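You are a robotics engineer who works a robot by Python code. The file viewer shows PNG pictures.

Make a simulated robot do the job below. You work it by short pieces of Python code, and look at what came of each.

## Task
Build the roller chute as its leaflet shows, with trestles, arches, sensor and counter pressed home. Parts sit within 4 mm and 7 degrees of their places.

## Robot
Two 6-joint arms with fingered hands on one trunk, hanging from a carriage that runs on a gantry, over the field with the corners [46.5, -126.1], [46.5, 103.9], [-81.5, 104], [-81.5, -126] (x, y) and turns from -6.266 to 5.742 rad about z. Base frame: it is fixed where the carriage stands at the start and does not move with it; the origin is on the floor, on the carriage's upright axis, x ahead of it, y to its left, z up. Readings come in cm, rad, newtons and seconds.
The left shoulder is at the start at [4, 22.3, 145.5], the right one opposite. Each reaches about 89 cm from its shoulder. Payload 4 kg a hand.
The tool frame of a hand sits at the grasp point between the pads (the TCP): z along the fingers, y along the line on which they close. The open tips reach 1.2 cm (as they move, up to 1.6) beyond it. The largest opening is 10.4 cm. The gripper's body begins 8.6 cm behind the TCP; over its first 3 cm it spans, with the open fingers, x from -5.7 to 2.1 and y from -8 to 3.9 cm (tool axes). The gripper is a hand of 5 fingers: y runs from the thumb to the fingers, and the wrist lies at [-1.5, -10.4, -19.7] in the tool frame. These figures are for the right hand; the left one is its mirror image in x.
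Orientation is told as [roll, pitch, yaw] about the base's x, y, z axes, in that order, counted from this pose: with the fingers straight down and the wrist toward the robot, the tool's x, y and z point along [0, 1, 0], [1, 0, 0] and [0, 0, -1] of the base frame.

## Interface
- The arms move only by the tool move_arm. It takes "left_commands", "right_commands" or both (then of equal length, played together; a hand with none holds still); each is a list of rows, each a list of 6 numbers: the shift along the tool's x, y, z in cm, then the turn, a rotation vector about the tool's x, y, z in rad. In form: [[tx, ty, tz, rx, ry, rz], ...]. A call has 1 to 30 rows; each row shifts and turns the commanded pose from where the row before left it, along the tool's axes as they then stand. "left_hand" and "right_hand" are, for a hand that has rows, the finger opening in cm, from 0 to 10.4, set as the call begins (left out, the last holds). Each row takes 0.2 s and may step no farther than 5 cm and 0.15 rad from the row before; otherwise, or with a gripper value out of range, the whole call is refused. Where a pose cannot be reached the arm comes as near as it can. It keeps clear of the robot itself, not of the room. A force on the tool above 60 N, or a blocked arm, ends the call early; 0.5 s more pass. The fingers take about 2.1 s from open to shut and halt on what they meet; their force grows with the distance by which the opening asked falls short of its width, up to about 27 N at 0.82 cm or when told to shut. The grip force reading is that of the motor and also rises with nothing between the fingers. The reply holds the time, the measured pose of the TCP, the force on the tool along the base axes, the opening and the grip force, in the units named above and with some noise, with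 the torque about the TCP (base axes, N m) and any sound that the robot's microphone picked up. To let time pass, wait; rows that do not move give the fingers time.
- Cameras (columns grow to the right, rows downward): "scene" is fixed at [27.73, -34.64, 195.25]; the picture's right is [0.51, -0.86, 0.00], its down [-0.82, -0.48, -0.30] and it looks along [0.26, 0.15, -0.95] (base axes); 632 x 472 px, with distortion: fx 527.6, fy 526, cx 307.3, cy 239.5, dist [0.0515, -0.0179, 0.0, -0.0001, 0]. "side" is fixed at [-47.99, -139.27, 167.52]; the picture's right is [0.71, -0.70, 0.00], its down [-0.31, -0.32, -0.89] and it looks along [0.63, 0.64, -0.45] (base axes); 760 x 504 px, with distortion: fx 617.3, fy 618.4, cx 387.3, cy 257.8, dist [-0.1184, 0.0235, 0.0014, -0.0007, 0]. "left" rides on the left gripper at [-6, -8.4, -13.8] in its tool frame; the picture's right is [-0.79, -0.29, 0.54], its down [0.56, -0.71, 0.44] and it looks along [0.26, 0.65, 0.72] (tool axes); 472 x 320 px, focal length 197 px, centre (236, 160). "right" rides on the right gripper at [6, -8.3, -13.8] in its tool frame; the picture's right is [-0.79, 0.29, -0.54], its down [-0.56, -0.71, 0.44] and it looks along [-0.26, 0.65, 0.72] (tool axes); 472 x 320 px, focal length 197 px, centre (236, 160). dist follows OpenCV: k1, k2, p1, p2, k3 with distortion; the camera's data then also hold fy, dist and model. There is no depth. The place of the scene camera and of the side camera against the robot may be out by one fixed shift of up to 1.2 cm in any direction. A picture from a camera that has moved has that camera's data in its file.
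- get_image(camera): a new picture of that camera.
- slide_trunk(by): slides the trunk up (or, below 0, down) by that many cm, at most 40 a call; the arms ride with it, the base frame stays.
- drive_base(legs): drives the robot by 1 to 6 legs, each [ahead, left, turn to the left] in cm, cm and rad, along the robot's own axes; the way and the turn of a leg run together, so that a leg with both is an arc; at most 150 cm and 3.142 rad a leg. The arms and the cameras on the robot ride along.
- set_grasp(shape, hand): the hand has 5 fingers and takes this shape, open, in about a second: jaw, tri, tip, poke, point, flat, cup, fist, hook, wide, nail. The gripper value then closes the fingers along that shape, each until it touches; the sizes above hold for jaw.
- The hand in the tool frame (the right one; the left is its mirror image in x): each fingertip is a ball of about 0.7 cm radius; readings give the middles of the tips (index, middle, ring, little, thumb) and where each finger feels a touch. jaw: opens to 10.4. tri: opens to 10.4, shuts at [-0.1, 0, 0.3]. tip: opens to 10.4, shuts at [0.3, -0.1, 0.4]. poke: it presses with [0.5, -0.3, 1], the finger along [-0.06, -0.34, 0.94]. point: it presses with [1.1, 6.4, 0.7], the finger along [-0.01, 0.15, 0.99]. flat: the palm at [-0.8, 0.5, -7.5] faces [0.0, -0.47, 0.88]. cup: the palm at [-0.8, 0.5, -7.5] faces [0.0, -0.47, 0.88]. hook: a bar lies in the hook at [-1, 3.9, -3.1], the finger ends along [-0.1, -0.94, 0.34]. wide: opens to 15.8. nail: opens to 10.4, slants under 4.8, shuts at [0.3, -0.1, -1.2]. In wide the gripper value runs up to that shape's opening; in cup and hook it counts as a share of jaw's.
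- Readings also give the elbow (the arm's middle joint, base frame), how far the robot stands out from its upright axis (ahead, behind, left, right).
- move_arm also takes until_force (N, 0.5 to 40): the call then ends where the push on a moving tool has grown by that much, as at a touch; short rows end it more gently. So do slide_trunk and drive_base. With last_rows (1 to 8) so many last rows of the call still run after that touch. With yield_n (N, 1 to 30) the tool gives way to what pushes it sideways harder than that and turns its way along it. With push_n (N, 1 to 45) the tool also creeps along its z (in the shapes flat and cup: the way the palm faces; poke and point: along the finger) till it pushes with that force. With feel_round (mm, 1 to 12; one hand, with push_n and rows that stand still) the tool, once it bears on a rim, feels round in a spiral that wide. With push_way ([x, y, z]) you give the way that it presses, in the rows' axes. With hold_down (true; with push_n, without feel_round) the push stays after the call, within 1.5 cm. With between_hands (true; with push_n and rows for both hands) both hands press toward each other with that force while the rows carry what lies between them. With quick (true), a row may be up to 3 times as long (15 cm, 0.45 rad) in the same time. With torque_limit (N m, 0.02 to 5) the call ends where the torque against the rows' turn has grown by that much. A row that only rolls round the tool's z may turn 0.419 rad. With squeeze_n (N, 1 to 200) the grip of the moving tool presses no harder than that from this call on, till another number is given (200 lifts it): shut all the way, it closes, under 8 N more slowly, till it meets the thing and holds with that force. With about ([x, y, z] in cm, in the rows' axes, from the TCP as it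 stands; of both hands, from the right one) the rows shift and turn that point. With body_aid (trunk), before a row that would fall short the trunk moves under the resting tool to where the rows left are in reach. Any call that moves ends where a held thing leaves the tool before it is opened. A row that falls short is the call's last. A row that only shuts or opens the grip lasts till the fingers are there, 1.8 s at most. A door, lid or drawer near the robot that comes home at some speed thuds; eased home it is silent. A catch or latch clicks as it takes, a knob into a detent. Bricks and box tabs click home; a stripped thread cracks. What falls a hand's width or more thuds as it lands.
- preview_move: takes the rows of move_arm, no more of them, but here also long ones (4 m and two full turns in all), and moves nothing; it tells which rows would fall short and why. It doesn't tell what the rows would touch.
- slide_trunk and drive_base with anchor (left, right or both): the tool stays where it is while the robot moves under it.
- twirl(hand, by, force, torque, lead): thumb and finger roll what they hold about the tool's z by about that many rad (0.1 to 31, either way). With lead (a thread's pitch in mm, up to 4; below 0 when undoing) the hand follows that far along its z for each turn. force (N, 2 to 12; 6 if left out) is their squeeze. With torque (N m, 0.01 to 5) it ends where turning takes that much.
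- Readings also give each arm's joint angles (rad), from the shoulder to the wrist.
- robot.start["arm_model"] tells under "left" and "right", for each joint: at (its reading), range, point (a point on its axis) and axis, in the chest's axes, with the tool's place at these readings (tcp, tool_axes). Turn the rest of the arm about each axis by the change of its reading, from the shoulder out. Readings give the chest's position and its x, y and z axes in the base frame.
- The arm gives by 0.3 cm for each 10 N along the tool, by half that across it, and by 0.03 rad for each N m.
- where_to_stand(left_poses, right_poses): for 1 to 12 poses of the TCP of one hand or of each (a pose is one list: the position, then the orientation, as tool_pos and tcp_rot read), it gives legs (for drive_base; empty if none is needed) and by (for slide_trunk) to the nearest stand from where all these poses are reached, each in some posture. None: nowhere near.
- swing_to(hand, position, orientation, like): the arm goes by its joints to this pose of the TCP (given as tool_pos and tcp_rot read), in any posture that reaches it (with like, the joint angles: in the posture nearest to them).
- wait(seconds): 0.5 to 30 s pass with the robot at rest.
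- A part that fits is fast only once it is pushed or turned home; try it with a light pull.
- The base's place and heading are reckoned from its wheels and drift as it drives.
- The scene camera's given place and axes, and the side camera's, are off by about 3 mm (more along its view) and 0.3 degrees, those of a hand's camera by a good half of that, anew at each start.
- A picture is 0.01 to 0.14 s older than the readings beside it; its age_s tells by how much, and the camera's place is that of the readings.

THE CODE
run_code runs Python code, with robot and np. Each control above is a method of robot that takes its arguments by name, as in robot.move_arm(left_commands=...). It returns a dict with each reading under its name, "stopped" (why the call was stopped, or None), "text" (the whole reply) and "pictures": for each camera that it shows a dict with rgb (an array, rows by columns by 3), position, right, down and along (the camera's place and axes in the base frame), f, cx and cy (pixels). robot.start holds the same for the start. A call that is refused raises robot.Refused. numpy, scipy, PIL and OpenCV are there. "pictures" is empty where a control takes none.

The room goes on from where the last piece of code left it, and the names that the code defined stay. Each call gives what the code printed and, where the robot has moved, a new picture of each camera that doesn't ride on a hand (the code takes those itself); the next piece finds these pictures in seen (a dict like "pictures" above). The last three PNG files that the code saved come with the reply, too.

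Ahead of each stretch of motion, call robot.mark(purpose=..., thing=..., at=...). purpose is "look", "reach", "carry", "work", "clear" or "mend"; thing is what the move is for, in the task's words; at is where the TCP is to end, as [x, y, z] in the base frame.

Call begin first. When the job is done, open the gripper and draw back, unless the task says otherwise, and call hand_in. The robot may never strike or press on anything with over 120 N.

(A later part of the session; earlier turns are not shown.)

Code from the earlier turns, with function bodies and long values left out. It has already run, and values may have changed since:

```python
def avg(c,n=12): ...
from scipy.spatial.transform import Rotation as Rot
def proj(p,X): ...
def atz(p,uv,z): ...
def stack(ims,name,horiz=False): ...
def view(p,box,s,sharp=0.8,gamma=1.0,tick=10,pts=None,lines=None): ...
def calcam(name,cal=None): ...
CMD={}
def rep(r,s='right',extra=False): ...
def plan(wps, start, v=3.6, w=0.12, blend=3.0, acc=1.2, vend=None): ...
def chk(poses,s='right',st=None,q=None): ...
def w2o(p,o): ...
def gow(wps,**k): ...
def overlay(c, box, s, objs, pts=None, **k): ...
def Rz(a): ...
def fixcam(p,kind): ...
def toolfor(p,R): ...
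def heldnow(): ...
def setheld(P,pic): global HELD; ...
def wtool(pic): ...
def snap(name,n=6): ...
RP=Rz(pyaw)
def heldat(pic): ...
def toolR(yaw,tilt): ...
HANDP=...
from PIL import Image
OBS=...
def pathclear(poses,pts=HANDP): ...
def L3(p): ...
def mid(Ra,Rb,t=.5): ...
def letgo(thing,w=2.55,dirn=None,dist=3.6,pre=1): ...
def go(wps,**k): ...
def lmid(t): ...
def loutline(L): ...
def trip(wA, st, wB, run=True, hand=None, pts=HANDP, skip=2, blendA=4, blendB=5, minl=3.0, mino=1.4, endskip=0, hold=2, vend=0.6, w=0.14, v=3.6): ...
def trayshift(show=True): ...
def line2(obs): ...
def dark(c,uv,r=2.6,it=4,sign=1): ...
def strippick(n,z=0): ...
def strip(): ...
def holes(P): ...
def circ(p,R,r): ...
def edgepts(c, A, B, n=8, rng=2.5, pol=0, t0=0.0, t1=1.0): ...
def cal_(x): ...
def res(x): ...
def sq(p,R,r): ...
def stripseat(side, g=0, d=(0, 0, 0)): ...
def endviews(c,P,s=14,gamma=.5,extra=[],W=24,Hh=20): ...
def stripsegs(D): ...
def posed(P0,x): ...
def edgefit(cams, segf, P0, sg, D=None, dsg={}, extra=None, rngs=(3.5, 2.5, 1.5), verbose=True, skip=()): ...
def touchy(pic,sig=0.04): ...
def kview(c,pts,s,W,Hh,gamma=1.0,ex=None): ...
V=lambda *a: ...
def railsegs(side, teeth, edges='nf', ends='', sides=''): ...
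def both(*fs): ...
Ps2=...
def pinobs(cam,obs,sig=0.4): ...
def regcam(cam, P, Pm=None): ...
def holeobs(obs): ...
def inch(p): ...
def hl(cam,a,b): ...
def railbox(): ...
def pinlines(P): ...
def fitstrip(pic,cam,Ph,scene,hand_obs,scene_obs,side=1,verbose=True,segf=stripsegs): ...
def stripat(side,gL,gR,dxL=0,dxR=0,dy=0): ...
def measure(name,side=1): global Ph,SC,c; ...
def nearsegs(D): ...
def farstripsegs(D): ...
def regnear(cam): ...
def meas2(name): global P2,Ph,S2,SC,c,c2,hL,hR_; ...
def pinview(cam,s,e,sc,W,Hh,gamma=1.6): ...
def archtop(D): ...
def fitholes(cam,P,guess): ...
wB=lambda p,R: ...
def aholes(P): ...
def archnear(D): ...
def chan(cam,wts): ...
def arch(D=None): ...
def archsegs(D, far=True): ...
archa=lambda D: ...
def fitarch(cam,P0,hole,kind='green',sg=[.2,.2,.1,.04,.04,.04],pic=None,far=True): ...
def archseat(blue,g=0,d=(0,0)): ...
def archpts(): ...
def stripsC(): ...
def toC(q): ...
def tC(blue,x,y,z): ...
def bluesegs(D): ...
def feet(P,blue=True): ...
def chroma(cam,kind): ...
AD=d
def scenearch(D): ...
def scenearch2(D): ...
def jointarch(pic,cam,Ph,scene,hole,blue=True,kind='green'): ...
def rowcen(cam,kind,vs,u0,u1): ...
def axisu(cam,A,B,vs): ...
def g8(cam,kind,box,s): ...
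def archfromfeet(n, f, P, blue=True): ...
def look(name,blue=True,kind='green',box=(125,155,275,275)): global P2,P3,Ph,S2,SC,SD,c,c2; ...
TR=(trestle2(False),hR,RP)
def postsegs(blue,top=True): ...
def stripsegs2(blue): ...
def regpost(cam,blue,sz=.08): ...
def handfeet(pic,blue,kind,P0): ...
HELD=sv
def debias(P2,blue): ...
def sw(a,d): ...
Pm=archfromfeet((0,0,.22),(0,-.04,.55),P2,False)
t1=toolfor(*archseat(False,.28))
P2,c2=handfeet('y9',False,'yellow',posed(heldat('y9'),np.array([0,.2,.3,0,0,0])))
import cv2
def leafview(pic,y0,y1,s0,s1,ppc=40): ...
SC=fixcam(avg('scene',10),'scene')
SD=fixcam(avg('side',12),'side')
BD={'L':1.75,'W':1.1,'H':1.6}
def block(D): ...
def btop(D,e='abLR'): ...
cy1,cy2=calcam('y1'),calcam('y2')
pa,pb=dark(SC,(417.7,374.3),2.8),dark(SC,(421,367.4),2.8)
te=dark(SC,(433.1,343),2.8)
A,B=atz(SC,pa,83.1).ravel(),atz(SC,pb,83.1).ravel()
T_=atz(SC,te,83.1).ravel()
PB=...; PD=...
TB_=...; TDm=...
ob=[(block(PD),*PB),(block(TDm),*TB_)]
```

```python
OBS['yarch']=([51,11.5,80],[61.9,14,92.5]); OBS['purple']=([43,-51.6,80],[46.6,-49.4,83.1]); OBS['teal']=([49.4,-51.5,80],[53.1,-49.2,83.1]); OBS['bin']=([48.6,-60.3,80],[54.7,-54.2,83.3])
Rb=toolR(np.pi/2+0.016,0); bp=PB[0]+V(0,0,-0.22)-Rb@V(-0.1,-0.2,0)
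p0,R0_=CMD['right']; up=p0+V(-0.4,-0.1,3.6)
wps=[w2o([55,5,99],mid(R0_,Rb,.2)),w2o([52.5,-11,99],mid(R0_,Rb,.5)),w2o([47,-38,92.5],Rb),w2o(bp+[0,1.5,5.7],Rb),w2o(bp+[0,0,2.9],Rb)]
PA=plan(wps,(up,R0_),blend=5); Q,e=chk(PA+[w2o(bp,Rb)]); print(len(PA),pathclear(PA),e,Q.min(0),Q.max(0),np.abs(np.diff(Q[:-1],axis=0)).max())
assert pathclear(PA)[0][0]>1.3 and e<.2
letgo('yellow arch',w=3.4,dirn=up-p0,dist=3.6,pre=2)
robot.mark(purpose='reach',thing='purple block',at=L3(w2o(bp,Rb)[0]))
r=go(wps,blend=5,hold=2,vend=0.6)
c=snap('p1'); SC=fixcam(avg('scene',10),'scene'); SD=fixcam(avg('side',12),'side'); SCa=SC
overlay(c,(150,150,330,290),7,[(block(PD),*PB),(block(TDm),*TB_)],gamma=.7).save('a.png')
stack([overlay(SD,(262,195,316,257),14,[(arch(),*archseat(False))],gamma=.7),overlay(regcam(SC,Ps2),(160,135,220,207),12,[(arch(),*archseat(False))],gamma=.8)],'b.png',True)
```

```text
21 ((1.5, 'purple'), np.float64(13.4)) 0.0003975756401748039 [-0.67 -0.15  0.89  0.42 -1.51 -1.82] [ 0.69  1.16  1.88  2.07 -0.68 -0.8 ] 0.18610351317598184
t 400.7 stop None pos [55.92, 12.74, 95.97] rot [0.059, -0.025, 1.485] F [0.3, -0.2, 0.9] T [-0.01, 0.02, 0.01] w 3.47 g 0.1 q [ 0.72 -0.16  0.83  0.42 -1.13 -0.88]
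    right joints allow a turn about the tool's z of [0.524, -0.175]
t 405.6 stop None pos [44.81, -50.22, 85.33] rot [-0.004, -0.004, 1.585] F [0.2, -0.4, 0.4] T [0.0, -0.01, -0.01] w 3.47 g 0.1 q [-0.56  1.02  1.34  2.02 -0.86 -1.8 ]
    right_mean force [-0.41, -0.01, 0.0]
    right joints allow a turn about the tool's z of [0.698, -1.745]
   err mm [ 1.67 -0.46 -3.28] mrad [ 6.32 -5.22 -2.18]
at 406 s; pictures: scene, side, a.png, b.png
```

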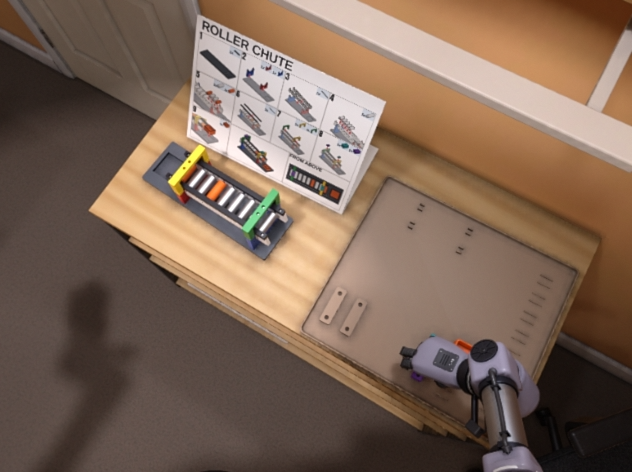

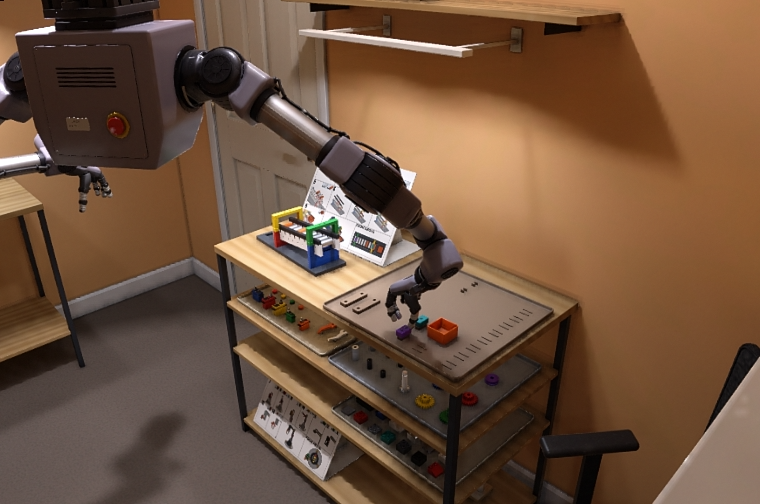

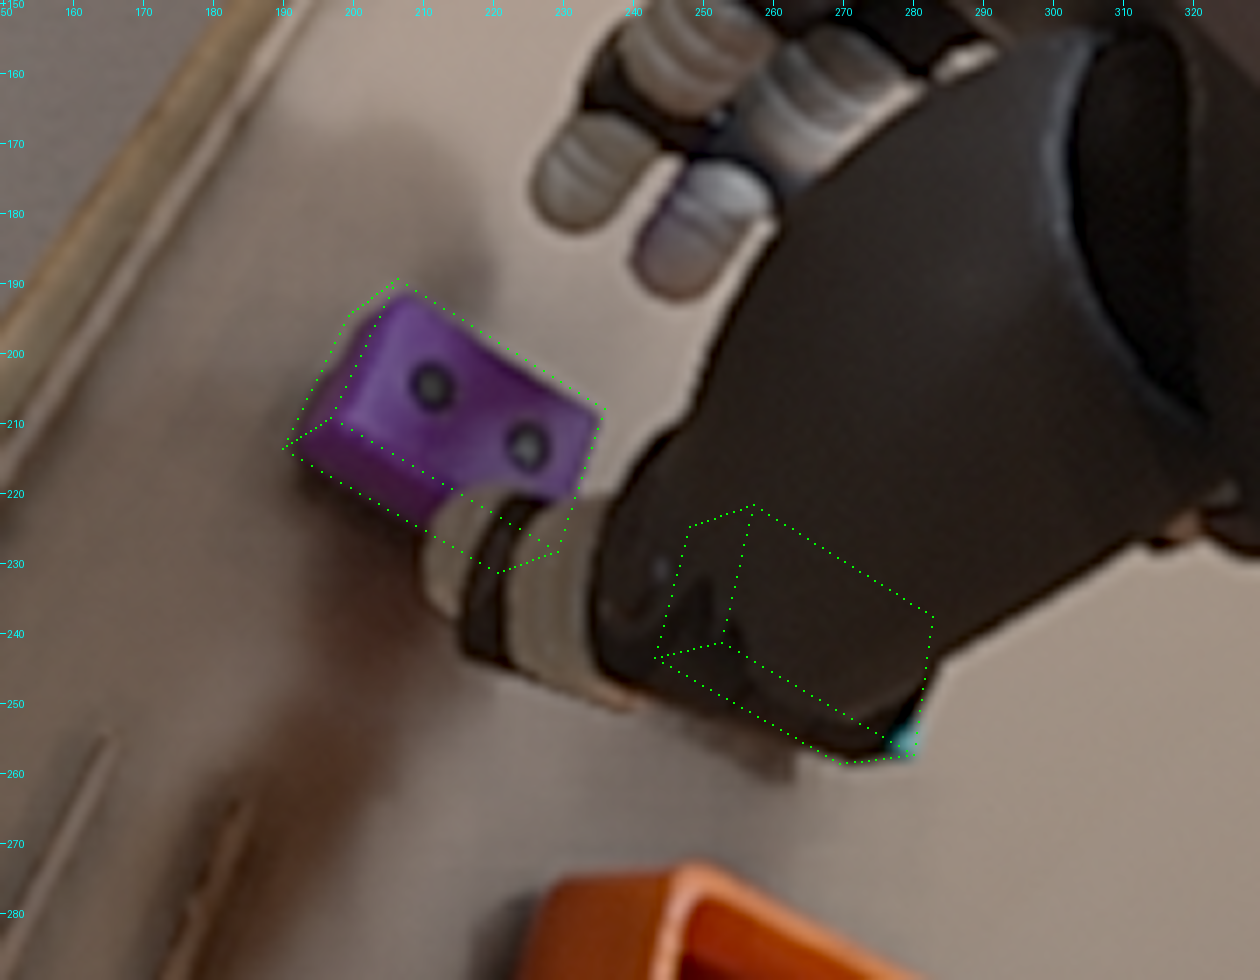

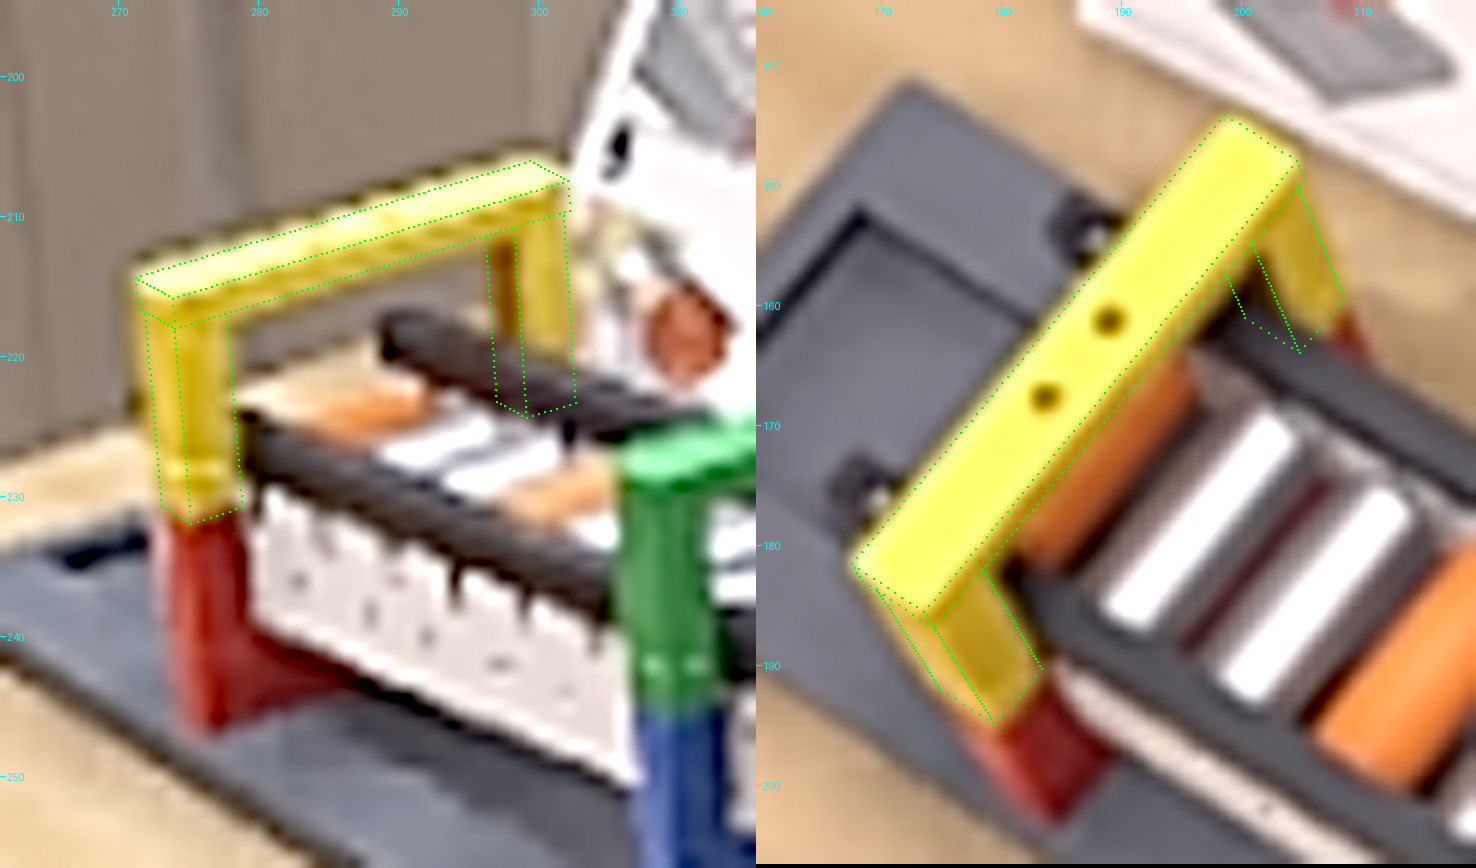

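```python
def bsil(D):   # silhouette seen by the hand camera: x toward the camera's side, +y toward the thumb
    L,W,H=D['L'],D['W'],D['H']
    return [('b',V(L-.3,-W,0),V(-L+.4,-W,0),7),('R',V(-L,-W+.3,0),V(-L,-.1,0),3),('Lb',V(L,-W+.4,-H),V(L,W-.3,-H),5),('ab',V(L-.35,W,-H),V(-.1,W,-H),5)]
sp=[dark(c,(211.3,204.8),5),dark(c,(224.8,213.4),5)]; print(sp)
def sph(P,D): return np.array([P[0]+P[1]@V(s*D.get('s',.8),0,D.get('sz',.05)) for s in(1,-1)])
PB2,PD2=edgefit([(chroma(c,'purple'),.4,None)],bsil,PB,[.15,.15,.03,.002,.002,.02],{**PD,'L':1.74,'W':1.04,'H':1.5,'s':.8,'sz':.05},{'L':.04,'W':.04,'H':.15,'s':.03,'sz':.08},extra=lambda P,D:((proj(c,sph(P,D))-sp)/.3).ravel(),rngs=(2.5,2,1.5))
print(PB2[0]); im1=overlay(c,(180,180,250,240),12,[(block(PD2),*PB2)],gamma=.7)
assert np.linalg.norm(PB2[0]-PB[0])<.35
bp=PB2[0]+V(0,0,-0.2)-Rb@V(-0.1,-0.2,0); CMD['right']=w2o(*wtool('p1'))
r=gow([(bp,Rb)],v=1.2,acc=.6,vend=.4,until_force=3)
r=robot.move_arm(right_commands=[[0]*6],right_hand=0.0,squeeze_n=22); rep(r); print(r['right_fingertips'])
assert r['right_touch'][0] and r['right_touch'][1] and r['right_touch'][4] and 1.2<r['right_width']<2.4
c=snap('p2',4); setheld(PB2,'p2'); print(HELD)
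stack([im1,overlay(c,(190,170,270,240),10,[(block(PD2),*PB2)],gamma=.7)],'a.png',True)
```

```text
[array([212.04, 205.3 ]), array([225.03, 212.4 ])]
0b:7 -0.08/0.27 0R:3 0.01/0.10 0Lb:5 0.26/0.96 0ab:5 -0.05/0.10
offset [-0.085, 0.064, -0.005, 0.0, 0.0, -0.015] sd [0.022, 0.028, 0.03, 0.002, 0.002, 0.012] {'L': 1.661, 'W': 1.024, 'H': 1.47, 's': 0.758, 'sz': 0.098}
[ 44.9  -50.55  82.97]
t 407.2 stop None pos [44.69, -50.43, 82.79] rot [0.004, -0.001, 1.594] F [-0.4, 0.1, -0.3] T [0.0, -0.01, 0.03] w 3.47 g 0.0 q [-0.45  0.93  1.22  1.92 -0.95 -1.83]
    right joints allow a turn about the tool's z of [0.698, -1.745]
   err mm [-1.16 -1.91  0.62] mrad [1.85 5.36 7.16]
t 408.5 stop None pos [44.73, -50.39, 82.75] rot [0.004, -0.002, 1.594] F [-0.2, 1.9, 0.2] T [0.02, 0.0, 0.04] w 1.83 g 22.2 q [-0.45  0.93  1.22  1.91 -0.95 -1.83]
    right_mean force [-0.09, 0.4, 0.23]
    right_touch [[0.7, 1.07, 0.36], [-1.07, 1.11, 0.41], None, None, [0.05, -1.11, 0.31]]
    right joints allow a turn about the tool's z of [0.698, -1.745]
[[0.72, 1.6, 0.36], [-1.01, 1.55, 0.35], [-2.66, -0.73, -5.66], [-4.22, -0.81, -6.32], [0.03, -1.62, 0.24]]
(array([-0.18, -0.05, -0.18]), array([[ 1.  ,  0.02,  0.01],
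       [ 0.02, -1.  ,  0.  ],
       [ 0.01, -0.  , -1.  ]]))
at 409 s; pictures: scene, side, a.png
```

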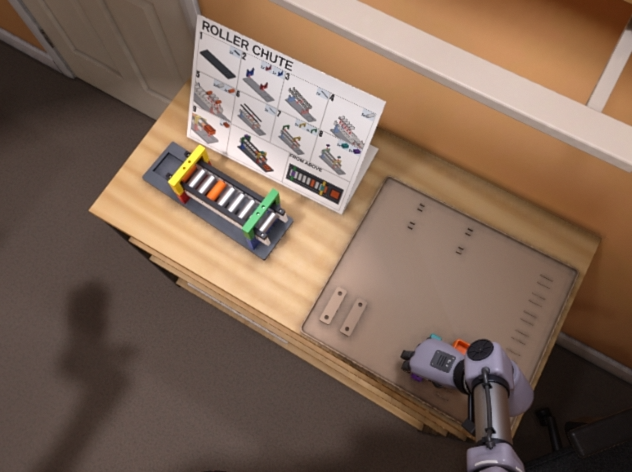

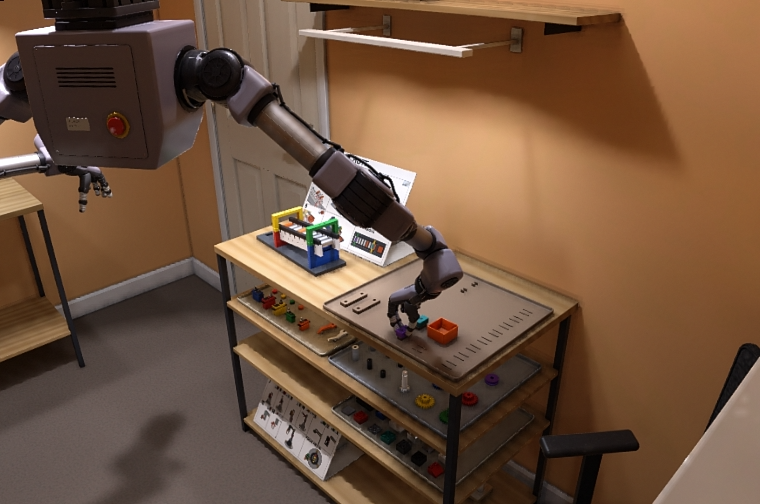

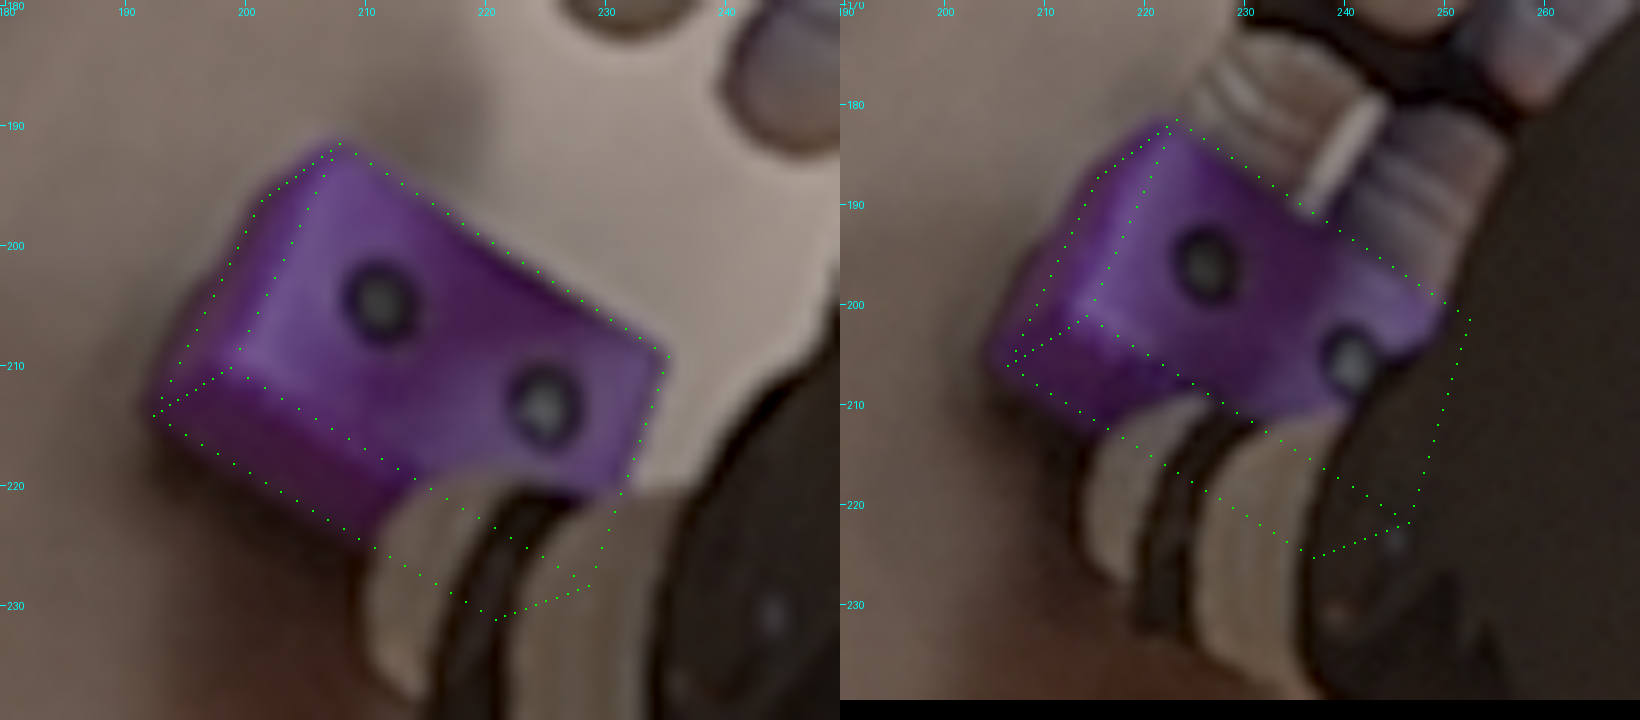

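```python
def spheres(cam,kind,gs,r=5.2): cc=chroma(cam,kind); return [dark(cc,g,r) for g in gs]
cp1=calcam('p1'); sp=spheres(cp1,'purple',[(211.2,204.8),(224.8,213.4)]); print(sp)
PB2,PD2=edgefit([(chroma(cp1,'purple'),.4,None)],lambda D:bsil(D),PB,[.15,.15,.03,.002,.002,.02],{**PD,'L':1.74,'W':1.04,'H':1.5,'s':.8,'sz':.05},{'L':.04,'W':.04,'H':.15,'s':.03,'sz':.08},extra=lambda P,D:((proj(cp1,sph(P,D))-sp)/.25).ravel(),rngs=(2.5,2,1.5))
def fitblock(cam,P0,kind,D,pic,gs):
    sp=spheres(cam,kind,gs); ty=touchy(pic,.06)
    S=(lambda P:sph(P,D)[:len(gs)]) if kind=='purple' else (lambda P:np.array([P[0]+P[1]@V(0,0,D['sz'])]))
    def sil(D):
        L,W,H=D['L'],D['W'],D['H']
        return [('b',V(L-.25,-W,0),V(-L+.8,-W,0),6),('Lb',V(L,-W+.4,-H),V(L,W-.3,-H),5),('ab',V(L-.35,W,-H),V(L-1.0,W,-H),3),('v',V(L,-W,-.3),V(L,-W,-H+.3),3)]
    P,_=edgefit([(chroma(cam,kind),.4,None)],sil,P0,[.15,.15,.08,.03,.02,.03],D,{},extra=lambda P,d:np.r_[((proj(cam,S(P))-sp)/.25).ravel(),ty(P,d)],rngs=(2.5,2,1.5))
    return P
P=fitblock(c,PB2,'purple',PD2,'p2',[(226.2,196.3)]); setheld(P,'p2'); print(HELD); PH2=HELD
def blockseat(blue,g=0,d=(0,0),H=1.5):
    p,R=archseat(blue,0,d); return p+V(0,0,H+g),R
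OBS.pop('purple',None); hov=toolfor(*blockseat(True,3.0)); p0,R0_=CMD['right']
BP=np.r_[HANDP,[HELD[0]+HELD[1]@V(x,y,z) for x in(-1.8,1.8) for y in(-1.1,1.1) for z in(0,-2.5)]]
wps=[(p0+V(0,0,5.0),R0_),w2o([48.5,-35,96],mid(Rb,hov[1],.4)),w2o([54,-14,100.5],hov[1]),w2o(*hov)]
PA=plan(wps,(p0+V(0,0,1.4),R0_),blend=[2.5,5,4]); Q,e=chk(PA); print(len(PA),pathclear(PA,BP),e,Q.min(0),Q.max(0),np.abs(np.diff(Q,axis=0)).max())
assert e<.2 and pathclear(PA[2:],BP)[0][0]>1.3
robot.mark(purpose='carry',thing='purple block',at=L3(w2o(*toolfor(*blockseat(True)))[0]))
r=go([(p0+V(0,0,1.4),R0_)],v=.5,until_force=6); assert not r['stopped']
r=go(wps,blend=[2.5,5,4],hold=3,vend=0.5)
c=snap('p3'); SD=fixcam(avg('side',12),'side'); P0=heldat('p3')
overlay(c,(160,165,270,255),11,[(block(PD2),*P0),(arch(),*archseat(True))],gamma=.7).save('a.png')
overlay(SD,(298,198,352,250),16,[(block(PD2),*P0),(arch(),*archseat(True))],gamma=.7).save('b.png')
```

```text
[array([211.79, 205.07]), array([225.12, 213.2 ])]
0b:7 -0.08/0.27 0R:3 0.03/0.10 0Lb:5 0.33/0.95 0ab:5 -0.06/0.12
offset [-0.077, 0.063, -0.005, 0.0, 0.0, -0.017] sd [0.022, 0.028, 0.03, 0.002, 0.002, 0.011] {'L': 1.662, 'W': 1.025, 'H': 1.471, 's': 0.776, 'sz': 0.095}
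0b:6 0.19/0.29 0Lb:5 -0.43/0.36 0ab:3 -0.20/0.06 0v:3 0.41/0.51
offset [0.128, 0.062, -0.006, 0.011, -0.014, 0.006] sd [0.023, 0.039, 0.058, 0.021, 0.014, 0.016] {}
(array([-0.04, -0.11, -0.17]), array([[ 1.  ,  0.02, -0.01],
       [ 0.02, -1.  ,  0.01],
       [-0.01, -0.01, -1.  ]]))
17 ((1.5, 'teal'), np.float64(15.7)) 0.0005154073087865912 [-0.69  0.15  1.34  0.65 -1.48 -1.79] [ 0.29  1.22  1.92  2.09 -0.63 -0.76] 0.17011748107439417
t 409.5 stop None pos [44.74, -50.58, 84.2] rot [0.004, -0.001, 1.594] F [-0.3, -1.1, 0.6] T [0.02, 0.0, -0.01] w 1.56 g 22.2 q [-0.51  0.98  1.29  1.96 -0.91 -1.8 ]
    right_touch [[0.69, 1.08, 0.43], [-1.04, 1.05, 0.39], None, None, [0.07, -1.15, 0.28]]
    right joints allow a turn about the tool's z of [0.698, -1.745]
   err mm [-0.35 -2.08  0.41] mrad [1.66 3.87 7.06]
t 413.6 stop None pos [54.78, -6.55, 98.6] rot [-0.006, -0.012, 1.527] F [0.5, 0.0, -1.0] T [0.01, -0.03, -0.01] w 1.56 g 22.6 q [ 0.29  0.15  1.62  0.66 -1.48 -0.86]
    right_mean force [-0.06, 0.12, -0.01]
    right_touch [[0.72, 1.07, 0.33], [-1.04, 0.98, 0.42], None, None, [-0.05, -1.06, 0.32]]
    right joints allow a turn about the tool's z of [1.222, -1.222]
   err mm [-2.27 -0.02 -1.62] mrad [0.02 2.57 5.92]
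at 414 s; pictures: scene, side, a.png, b.png
```

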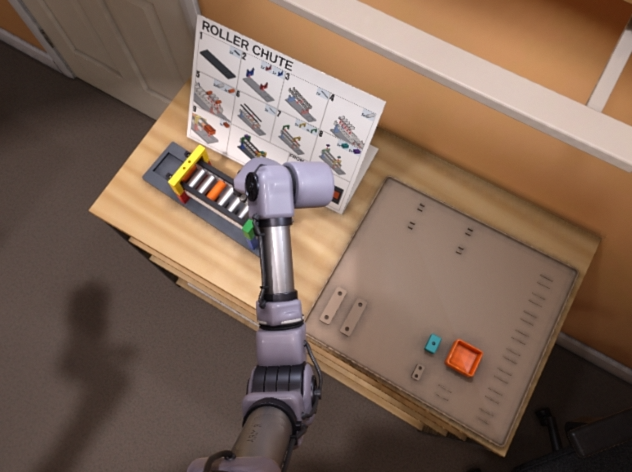

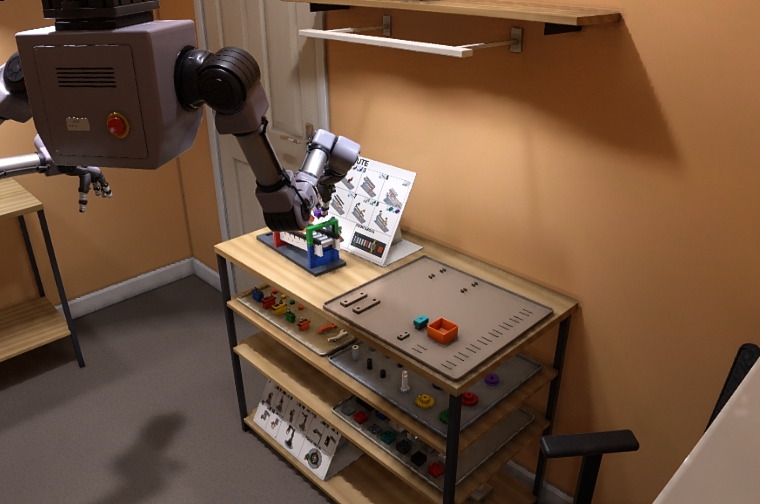

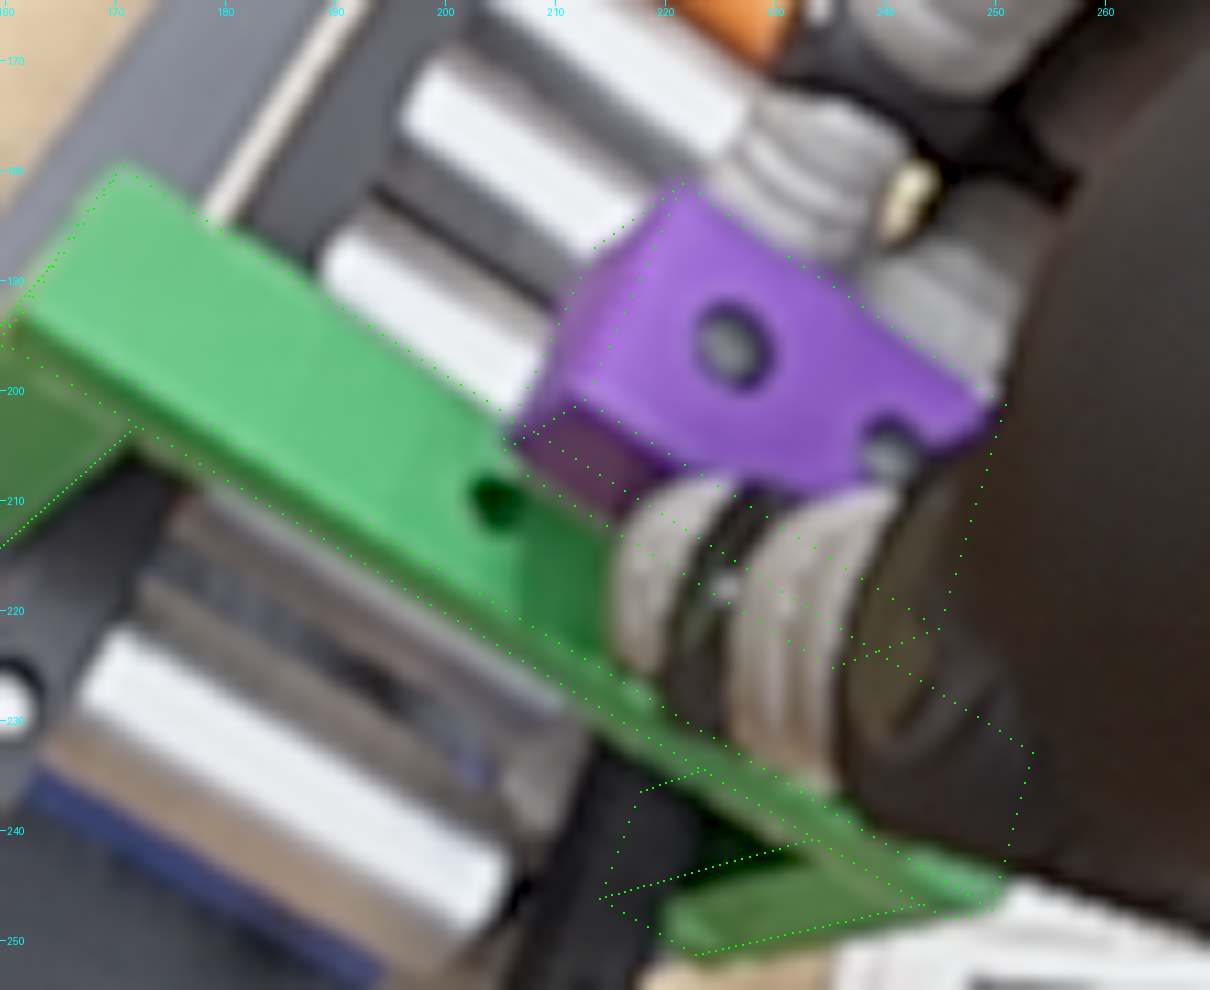

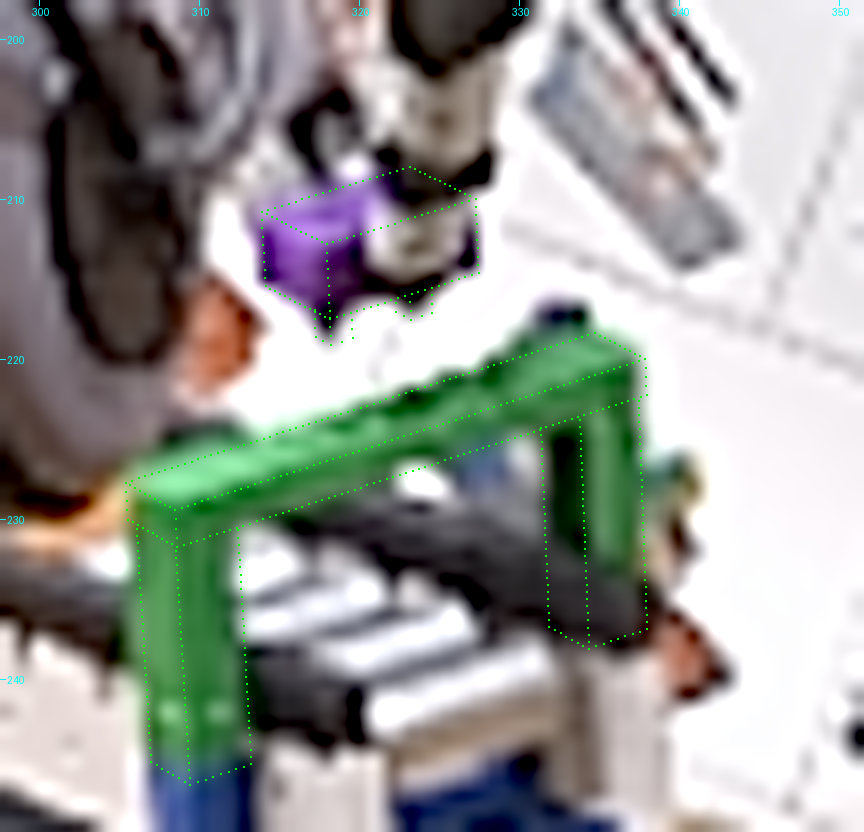

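```python
def archview(D):
    L,W,H,B,G=[D[k] for k in 'LWHBG']; w=D['w']; l=D['l']
    return [('b',V(L-.4,-W,0),V(2.4,-W,0),6),('e',V(L,-W+.3,0),V(L,W-.4,0),3),('u',V(l-G-.4,W,-B),V(0,W,-B),6),('fe',V(-L,W-.25,0),V(-L,W-.5,0),2),('fo',V(-l,w,-H+2.2),V(-l,w,-B-.6),4)]
archa2=lambda D:[('a',V(D['L']-.4,D['W'],0),V(1.2,D['W'],0),8)]
def fitseat(cam,blue,hole=None,sz=.06):
    kind='green' if blue else 'yellow'; p,R=archseat(blue); P0=(p+V(0,0,.15),R)
    ex=None if hole is None else (lambda P,d:(proj(cam,aholes(P)[0])[0]-hole)/.3)
    P,_=edgefit([(chroma(cam,kind),.4,None),(chan(cam,[1,1,0]),.4,archa2)],archview,P0,[.2,.2,sz,.004,.004,.01],AD,{},extra=ex,rngs=(2.5,2,1.5)); return P
def pegoff(Pb,Pa,D):
    return [np.round(np.array([-1,-1,1])*(Pa[1].T@(Pb[0]+Pb[1]@V(s*.9,0,-D['H']-.6)-Pa[0])-V(s*.9,0,-.6)),3).tolist() for s in(1,-1)]
ho=dark(c,(204.6,210.3),3.6); print(ho)
Pa=fitseat(c,True,ho); print(Pa[0]-archseat(True)[0])
PD3={**PD2,'L':1.72,'s':.79}
HELD=(V(-.04,-.05,-.18),PH2[1]); Pb=fitblock(c,heldat('p3'),'purple',PD3,'p3',[(226.3,196)]); setheld(Pb,'p3'); print(HELD[0],pegoff(Pb,Pa,PD3),Rot.from_matrix(Pa[1].T@Pb[1]).as_rotvec())
overlay(c,(155,170,265,260),11,[(block(PD3),*Pb),(arch(),*Pa)],gamma=.7,pts=list(proj(c,sph(Pb,PD3)))+list(proj(c,np.array(aholes(Pa))))).save('a.png')
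```

```text
[205.33 210.38]
0b:6 0.10/0.29 0e:3 -0.29/0.11 0u:2 0.62/0.25 0fe:2 0.08/0.12 0fo:4 -0.18/0.15 1a:8 -0.14/0.04
offset [0.078, 0.157, 0.094, 0.001, 0.001, -0.013] sd [0.02, 0.022, 0.048, 0.004, 0.004, 0.004] {}
[-0.09 -0.15  0.24]
0b:6 0.12/0.19 0Lb:5 -0.05/0.41 0ab:3 -0.02/0.29 0v:3 0.53/0.51
offset [-0.063, 0.029, -0.071, 0.006, 0.017, -0.023] sd [0.025, 0.04, 0.059, 0.021, 0.015, 0.015] {}
[-0.1  -0.08 -0.11] [[-0.059, 0.162, 2.552], [-0.059, 0.156, 2.577]] [ 0.01  0.01 -0.  ]
at 414 s; pictures: a.png
```

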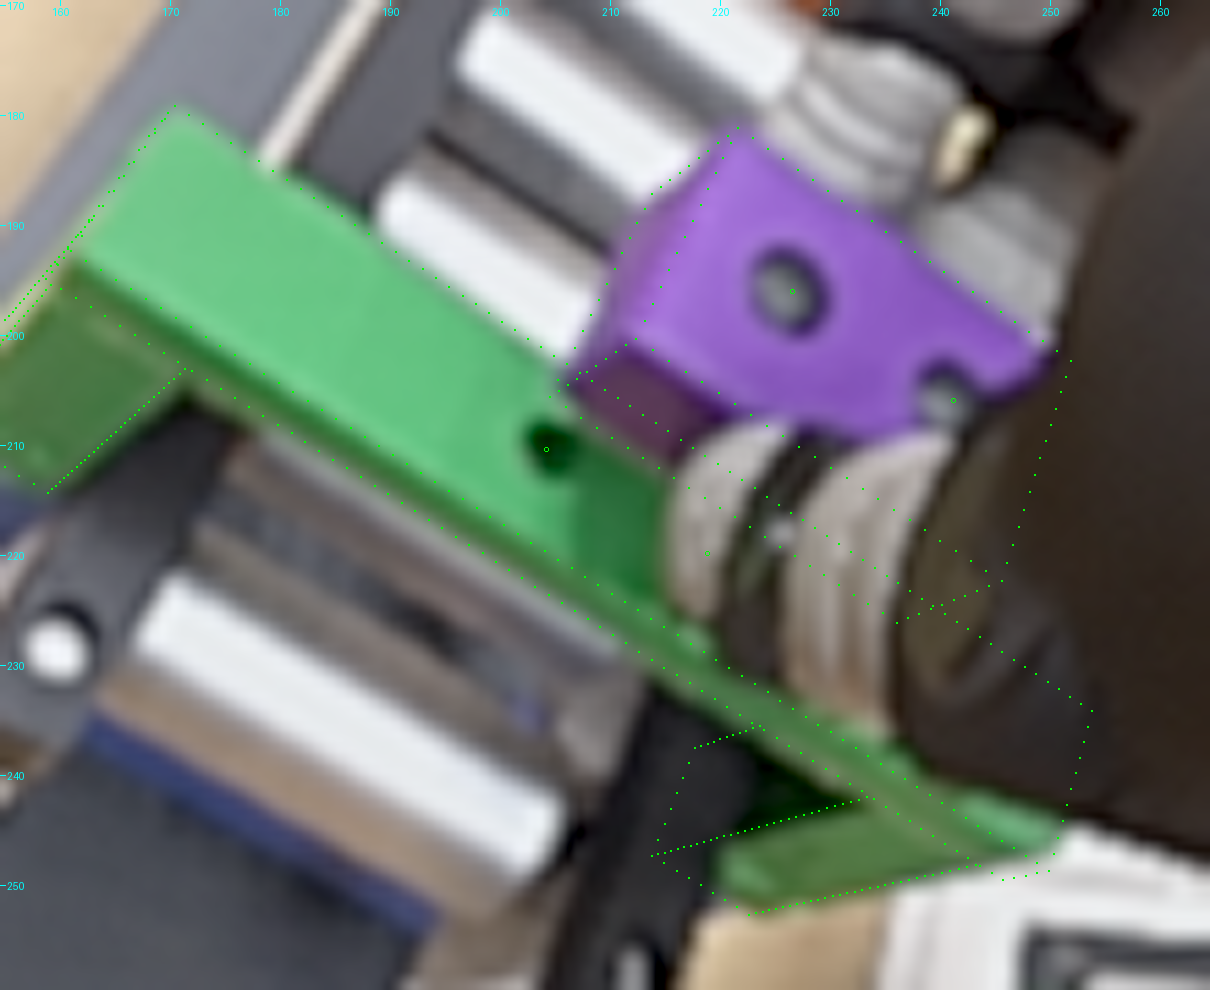

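```python
def stepblock(off,gap_to,Pa,Pb,pic,v=0.6,**k):
    # off: pegs' offset (x,y in the plate's axes) and gap now
    tp,tR=wtool(pic); CMD['right']=w2o(tp,tR); dR=Pa[1]@Pb[1].T; rv=Rot.from_matrix(dR).as_rotvec(); dR=Rot.from_rotvec(rv*[.5,.5,.8]).as_matrix()
    peg=Pb[0]+Pb[1]@V(0,0,-2.1); p=peg+dR@(tp-peg)-RP@V(off[0],off[1],0)
    return gow([(p+V(0,0,gap_to-off[2]),dR@tR)],v=v,hold=2,vend=.3,**k)
r=stepblock((-.08,.12,2.65),1.25,Pa,Pb,'p3',until_force=4)
def lookblock(name,blue,kind,D,gs):
    global c,Pa,Pb,SD
    c=snap(name); SD=fixcam(avg('side',12),'side'); Pa=fitseat(c,blue); Pb=fitblock(c,heldat(name),kind,D,name,gs)
    tp,tR=wtool(name); print('arch',Pa[0]-archseat(blue)[0],'in tool',tR.T@(Pb[0]-tp),pegoff(Pb,Pa,D),Rot.from_matrix(Pa[1].T@Pb[1]).as_rotvec())
    im=overlay(c,(155,165,275,260),9,[(block(D),*Pb),(arch(),*Pa)],gamma=.7)
    stack([im,view(SD,(303,203,343,243) if blue else (267,190,307,230),18,gamma=.9)],'a.png',True)
lookblock('p4',True,'purple',PD3,[(226.3,196)])
```

```text
t 414.9 stop None pos [54.94, -6.76, 97.14] rot [-0.006, -0.012, 1.527] F [-0.1, 0.4, -0.3] T [-0.02, 0.02, 0.0] w 1.56 g 21.8 q [ 0.28  0.15  1.58  0.66 -1.44 -0.88]
    right_mean force [-0.06, 0.33, -0.08]
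    right_touch [[0.68, 1.08, 0.39], [-1.01, 0.97, 0.36], None, None, [-0.01, -1.13, 0.22]]
    right joints allow a turn about the tool's z of [1.222, -2.094]
   err mm [-0.14 -0.84  0.07] mrad [-2.41 -6.6  -3.31]
0b:6 0.01/0.38 0e:3 -0.13/0.05 0u:3 0.73/0.31 0fo:4 -0.05/0.99 1a:7 -0.14/0.03
offset [0.099, 0.205, 0.051, 0.001, 0.002, -0.014] sd [0.02, 0.026, 0.057, 0.004, 0.004, 0.005] {}
0b:6 0.29/0.16 0Lb:5 -0.02/0.43 0ab:3 -0.91/0.57 0v:3 0.24/0.26
offset [0.02, 0.037, 0.028, 0.005, 0.011, -0.012] sd [0.023, 0.04, 0.058, 0.021, 0.014, 0.015] {}
arch [-0.11 -0.2   0.2 ] in tool [-0.08 -0.12 -0.14] [[0.052, -0.034, 1.222], [0.051, -0.061, 1.264]] [ 0.01  0.02 -0.02]
at 415 s; pictures: scene, side, a.png
```

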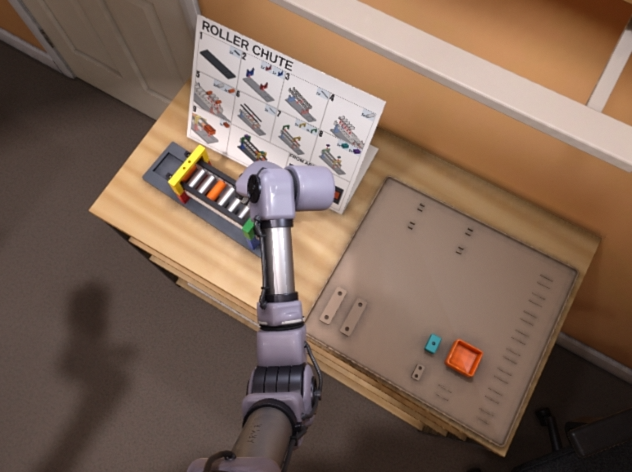

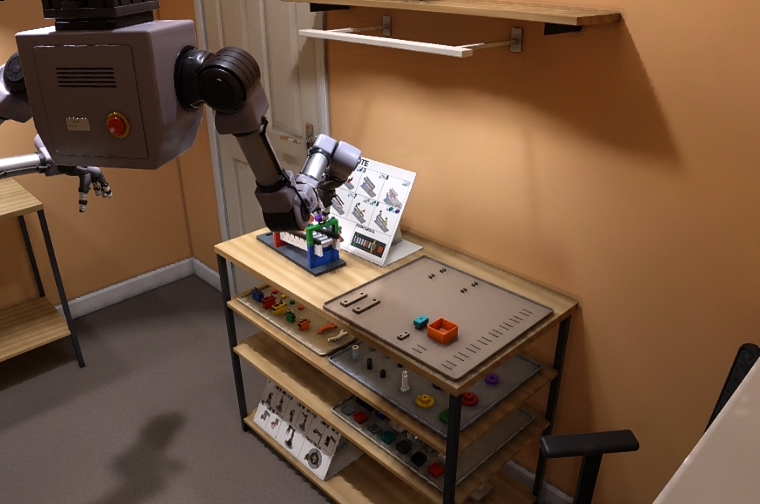

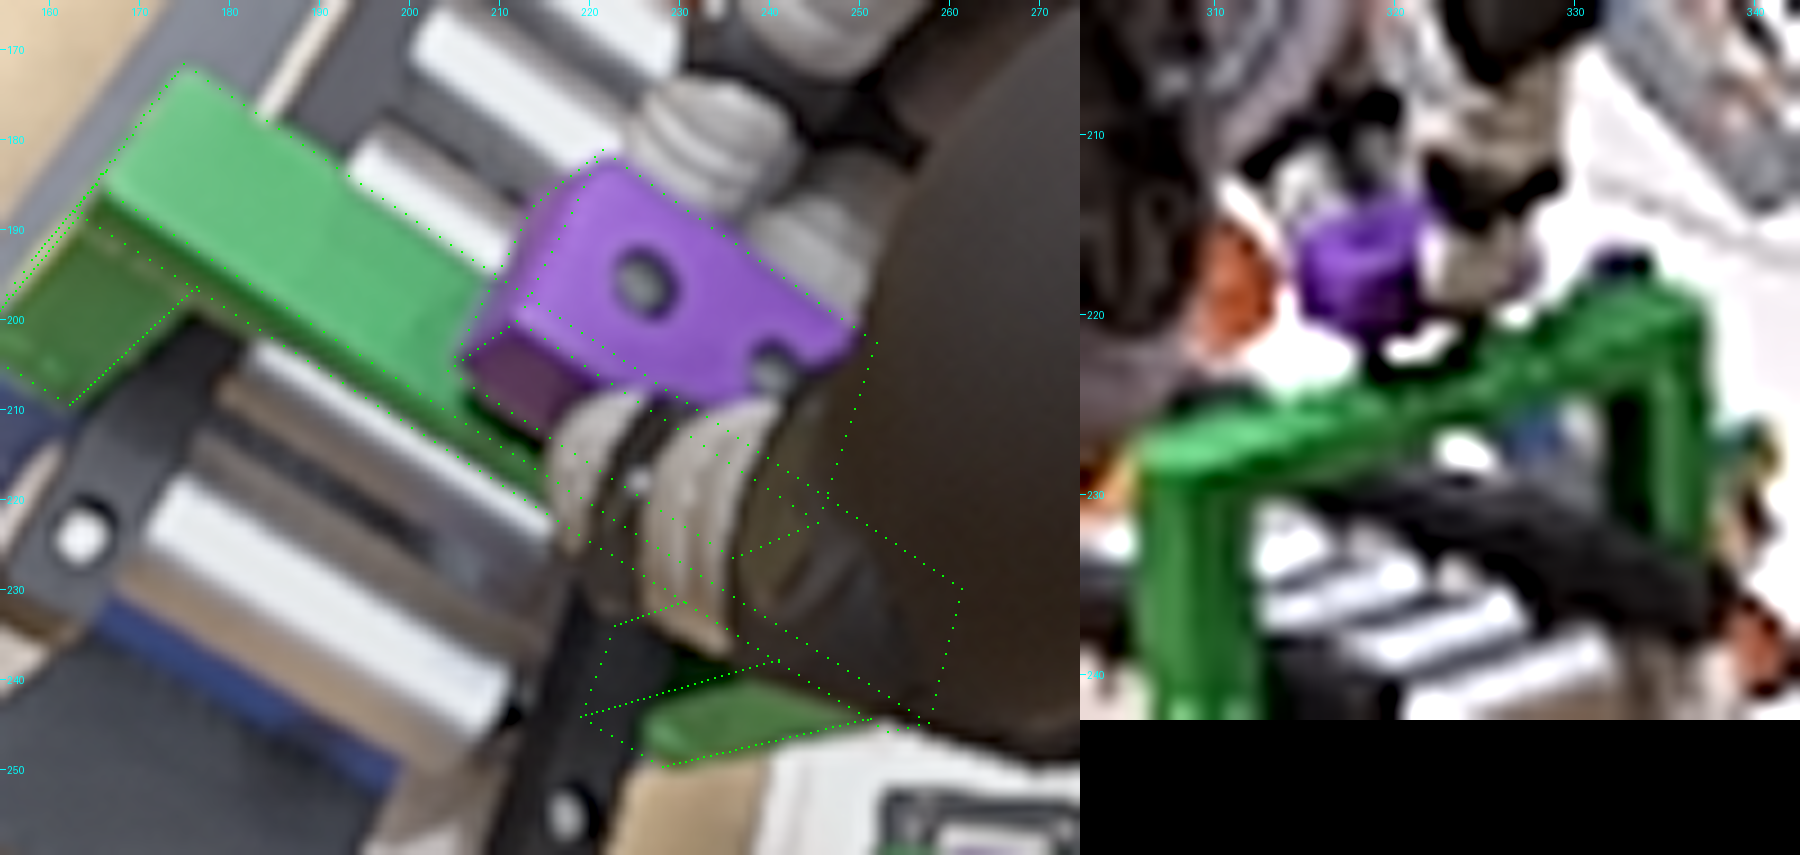

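```python
p0,R0_=CMD['right']; d=RP@V(-.03,.06,0)
r=go([(p0+d+V(0,0,-.15),R0_),(p0+d+V(0,0,-0.95),R0_)],v=0.25,blend=.05,until_force=4)
if not r['stopped']:
    robot.mark(purpose='work',thing='purple block',at=L3(CMD['right'][0]-V(0,0,.35)))
    p0,R0_=CMD['right']; r=go([(p0-V(0,0,1.2),R0_)],v=0.15,until_force=12)
lookblock('p5',True,'purple',PD3,[(226.3,196)])
```

```text
t 416.3 stop stopped in row 4 (right hand): the force on the tool changed by as much as was asked; the commanded pose now lies on the row's line, as far along as the tool got pos [54.93, -6.59, 96.69] rot [-0.006, -0.014, 1.526] F [0.7, 0.6, 1.7] T [0.0, -0.01, -0.03] w 1.54 g 22.3 q [ 0.28  0.14  1.57  0.66 -1.43 -0.89]
    right_touch [[0.7, 1.09, 0.4], [-0.97, 0.96, 0.36], None, None, [0.02, -1.12, 0.33]]
    right joints allow a turn about the tool's z of [1.222, -1.92]
    stopped in row 4 (right hand) the force on the tool changed by as much as was asked; the commanded pose now lies on the row's line, as far along as the tool got
0b:6 -0.01/0.40 0e:3 -0.11/0.05 0u:3 0.52/0.47 0fo:3 -0.23/0.17 1a:8 -0.01/0.35
offset [0.066, 0.184, 0.045, 0.001, 0.001, -0.014] sd [0.02, 0.025, 0.056, 0.004, 0.004, 0.004] {}
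0b:6 0.30/0.20 0Lb:5 -0.05/0.36 0ab:3 -0.96/0.50 0v:3 0.17/0.31
offset [0.027, 0.033, 0.042, 0.008, 0.001, -0.01] sd [0.023, 0.04, 0.059, 0.021, 0.013, 0.015] {}
arch [-0.08 -0.18  0.19] in tool [-0.07 -0.11 -0.15] [[-0.0, 0.114, 0.854], [-0.0, 0.09, 0.876]] [ 0.01  0.01 -0.01]
at 416 s; pictures: scene, side, a.png
```

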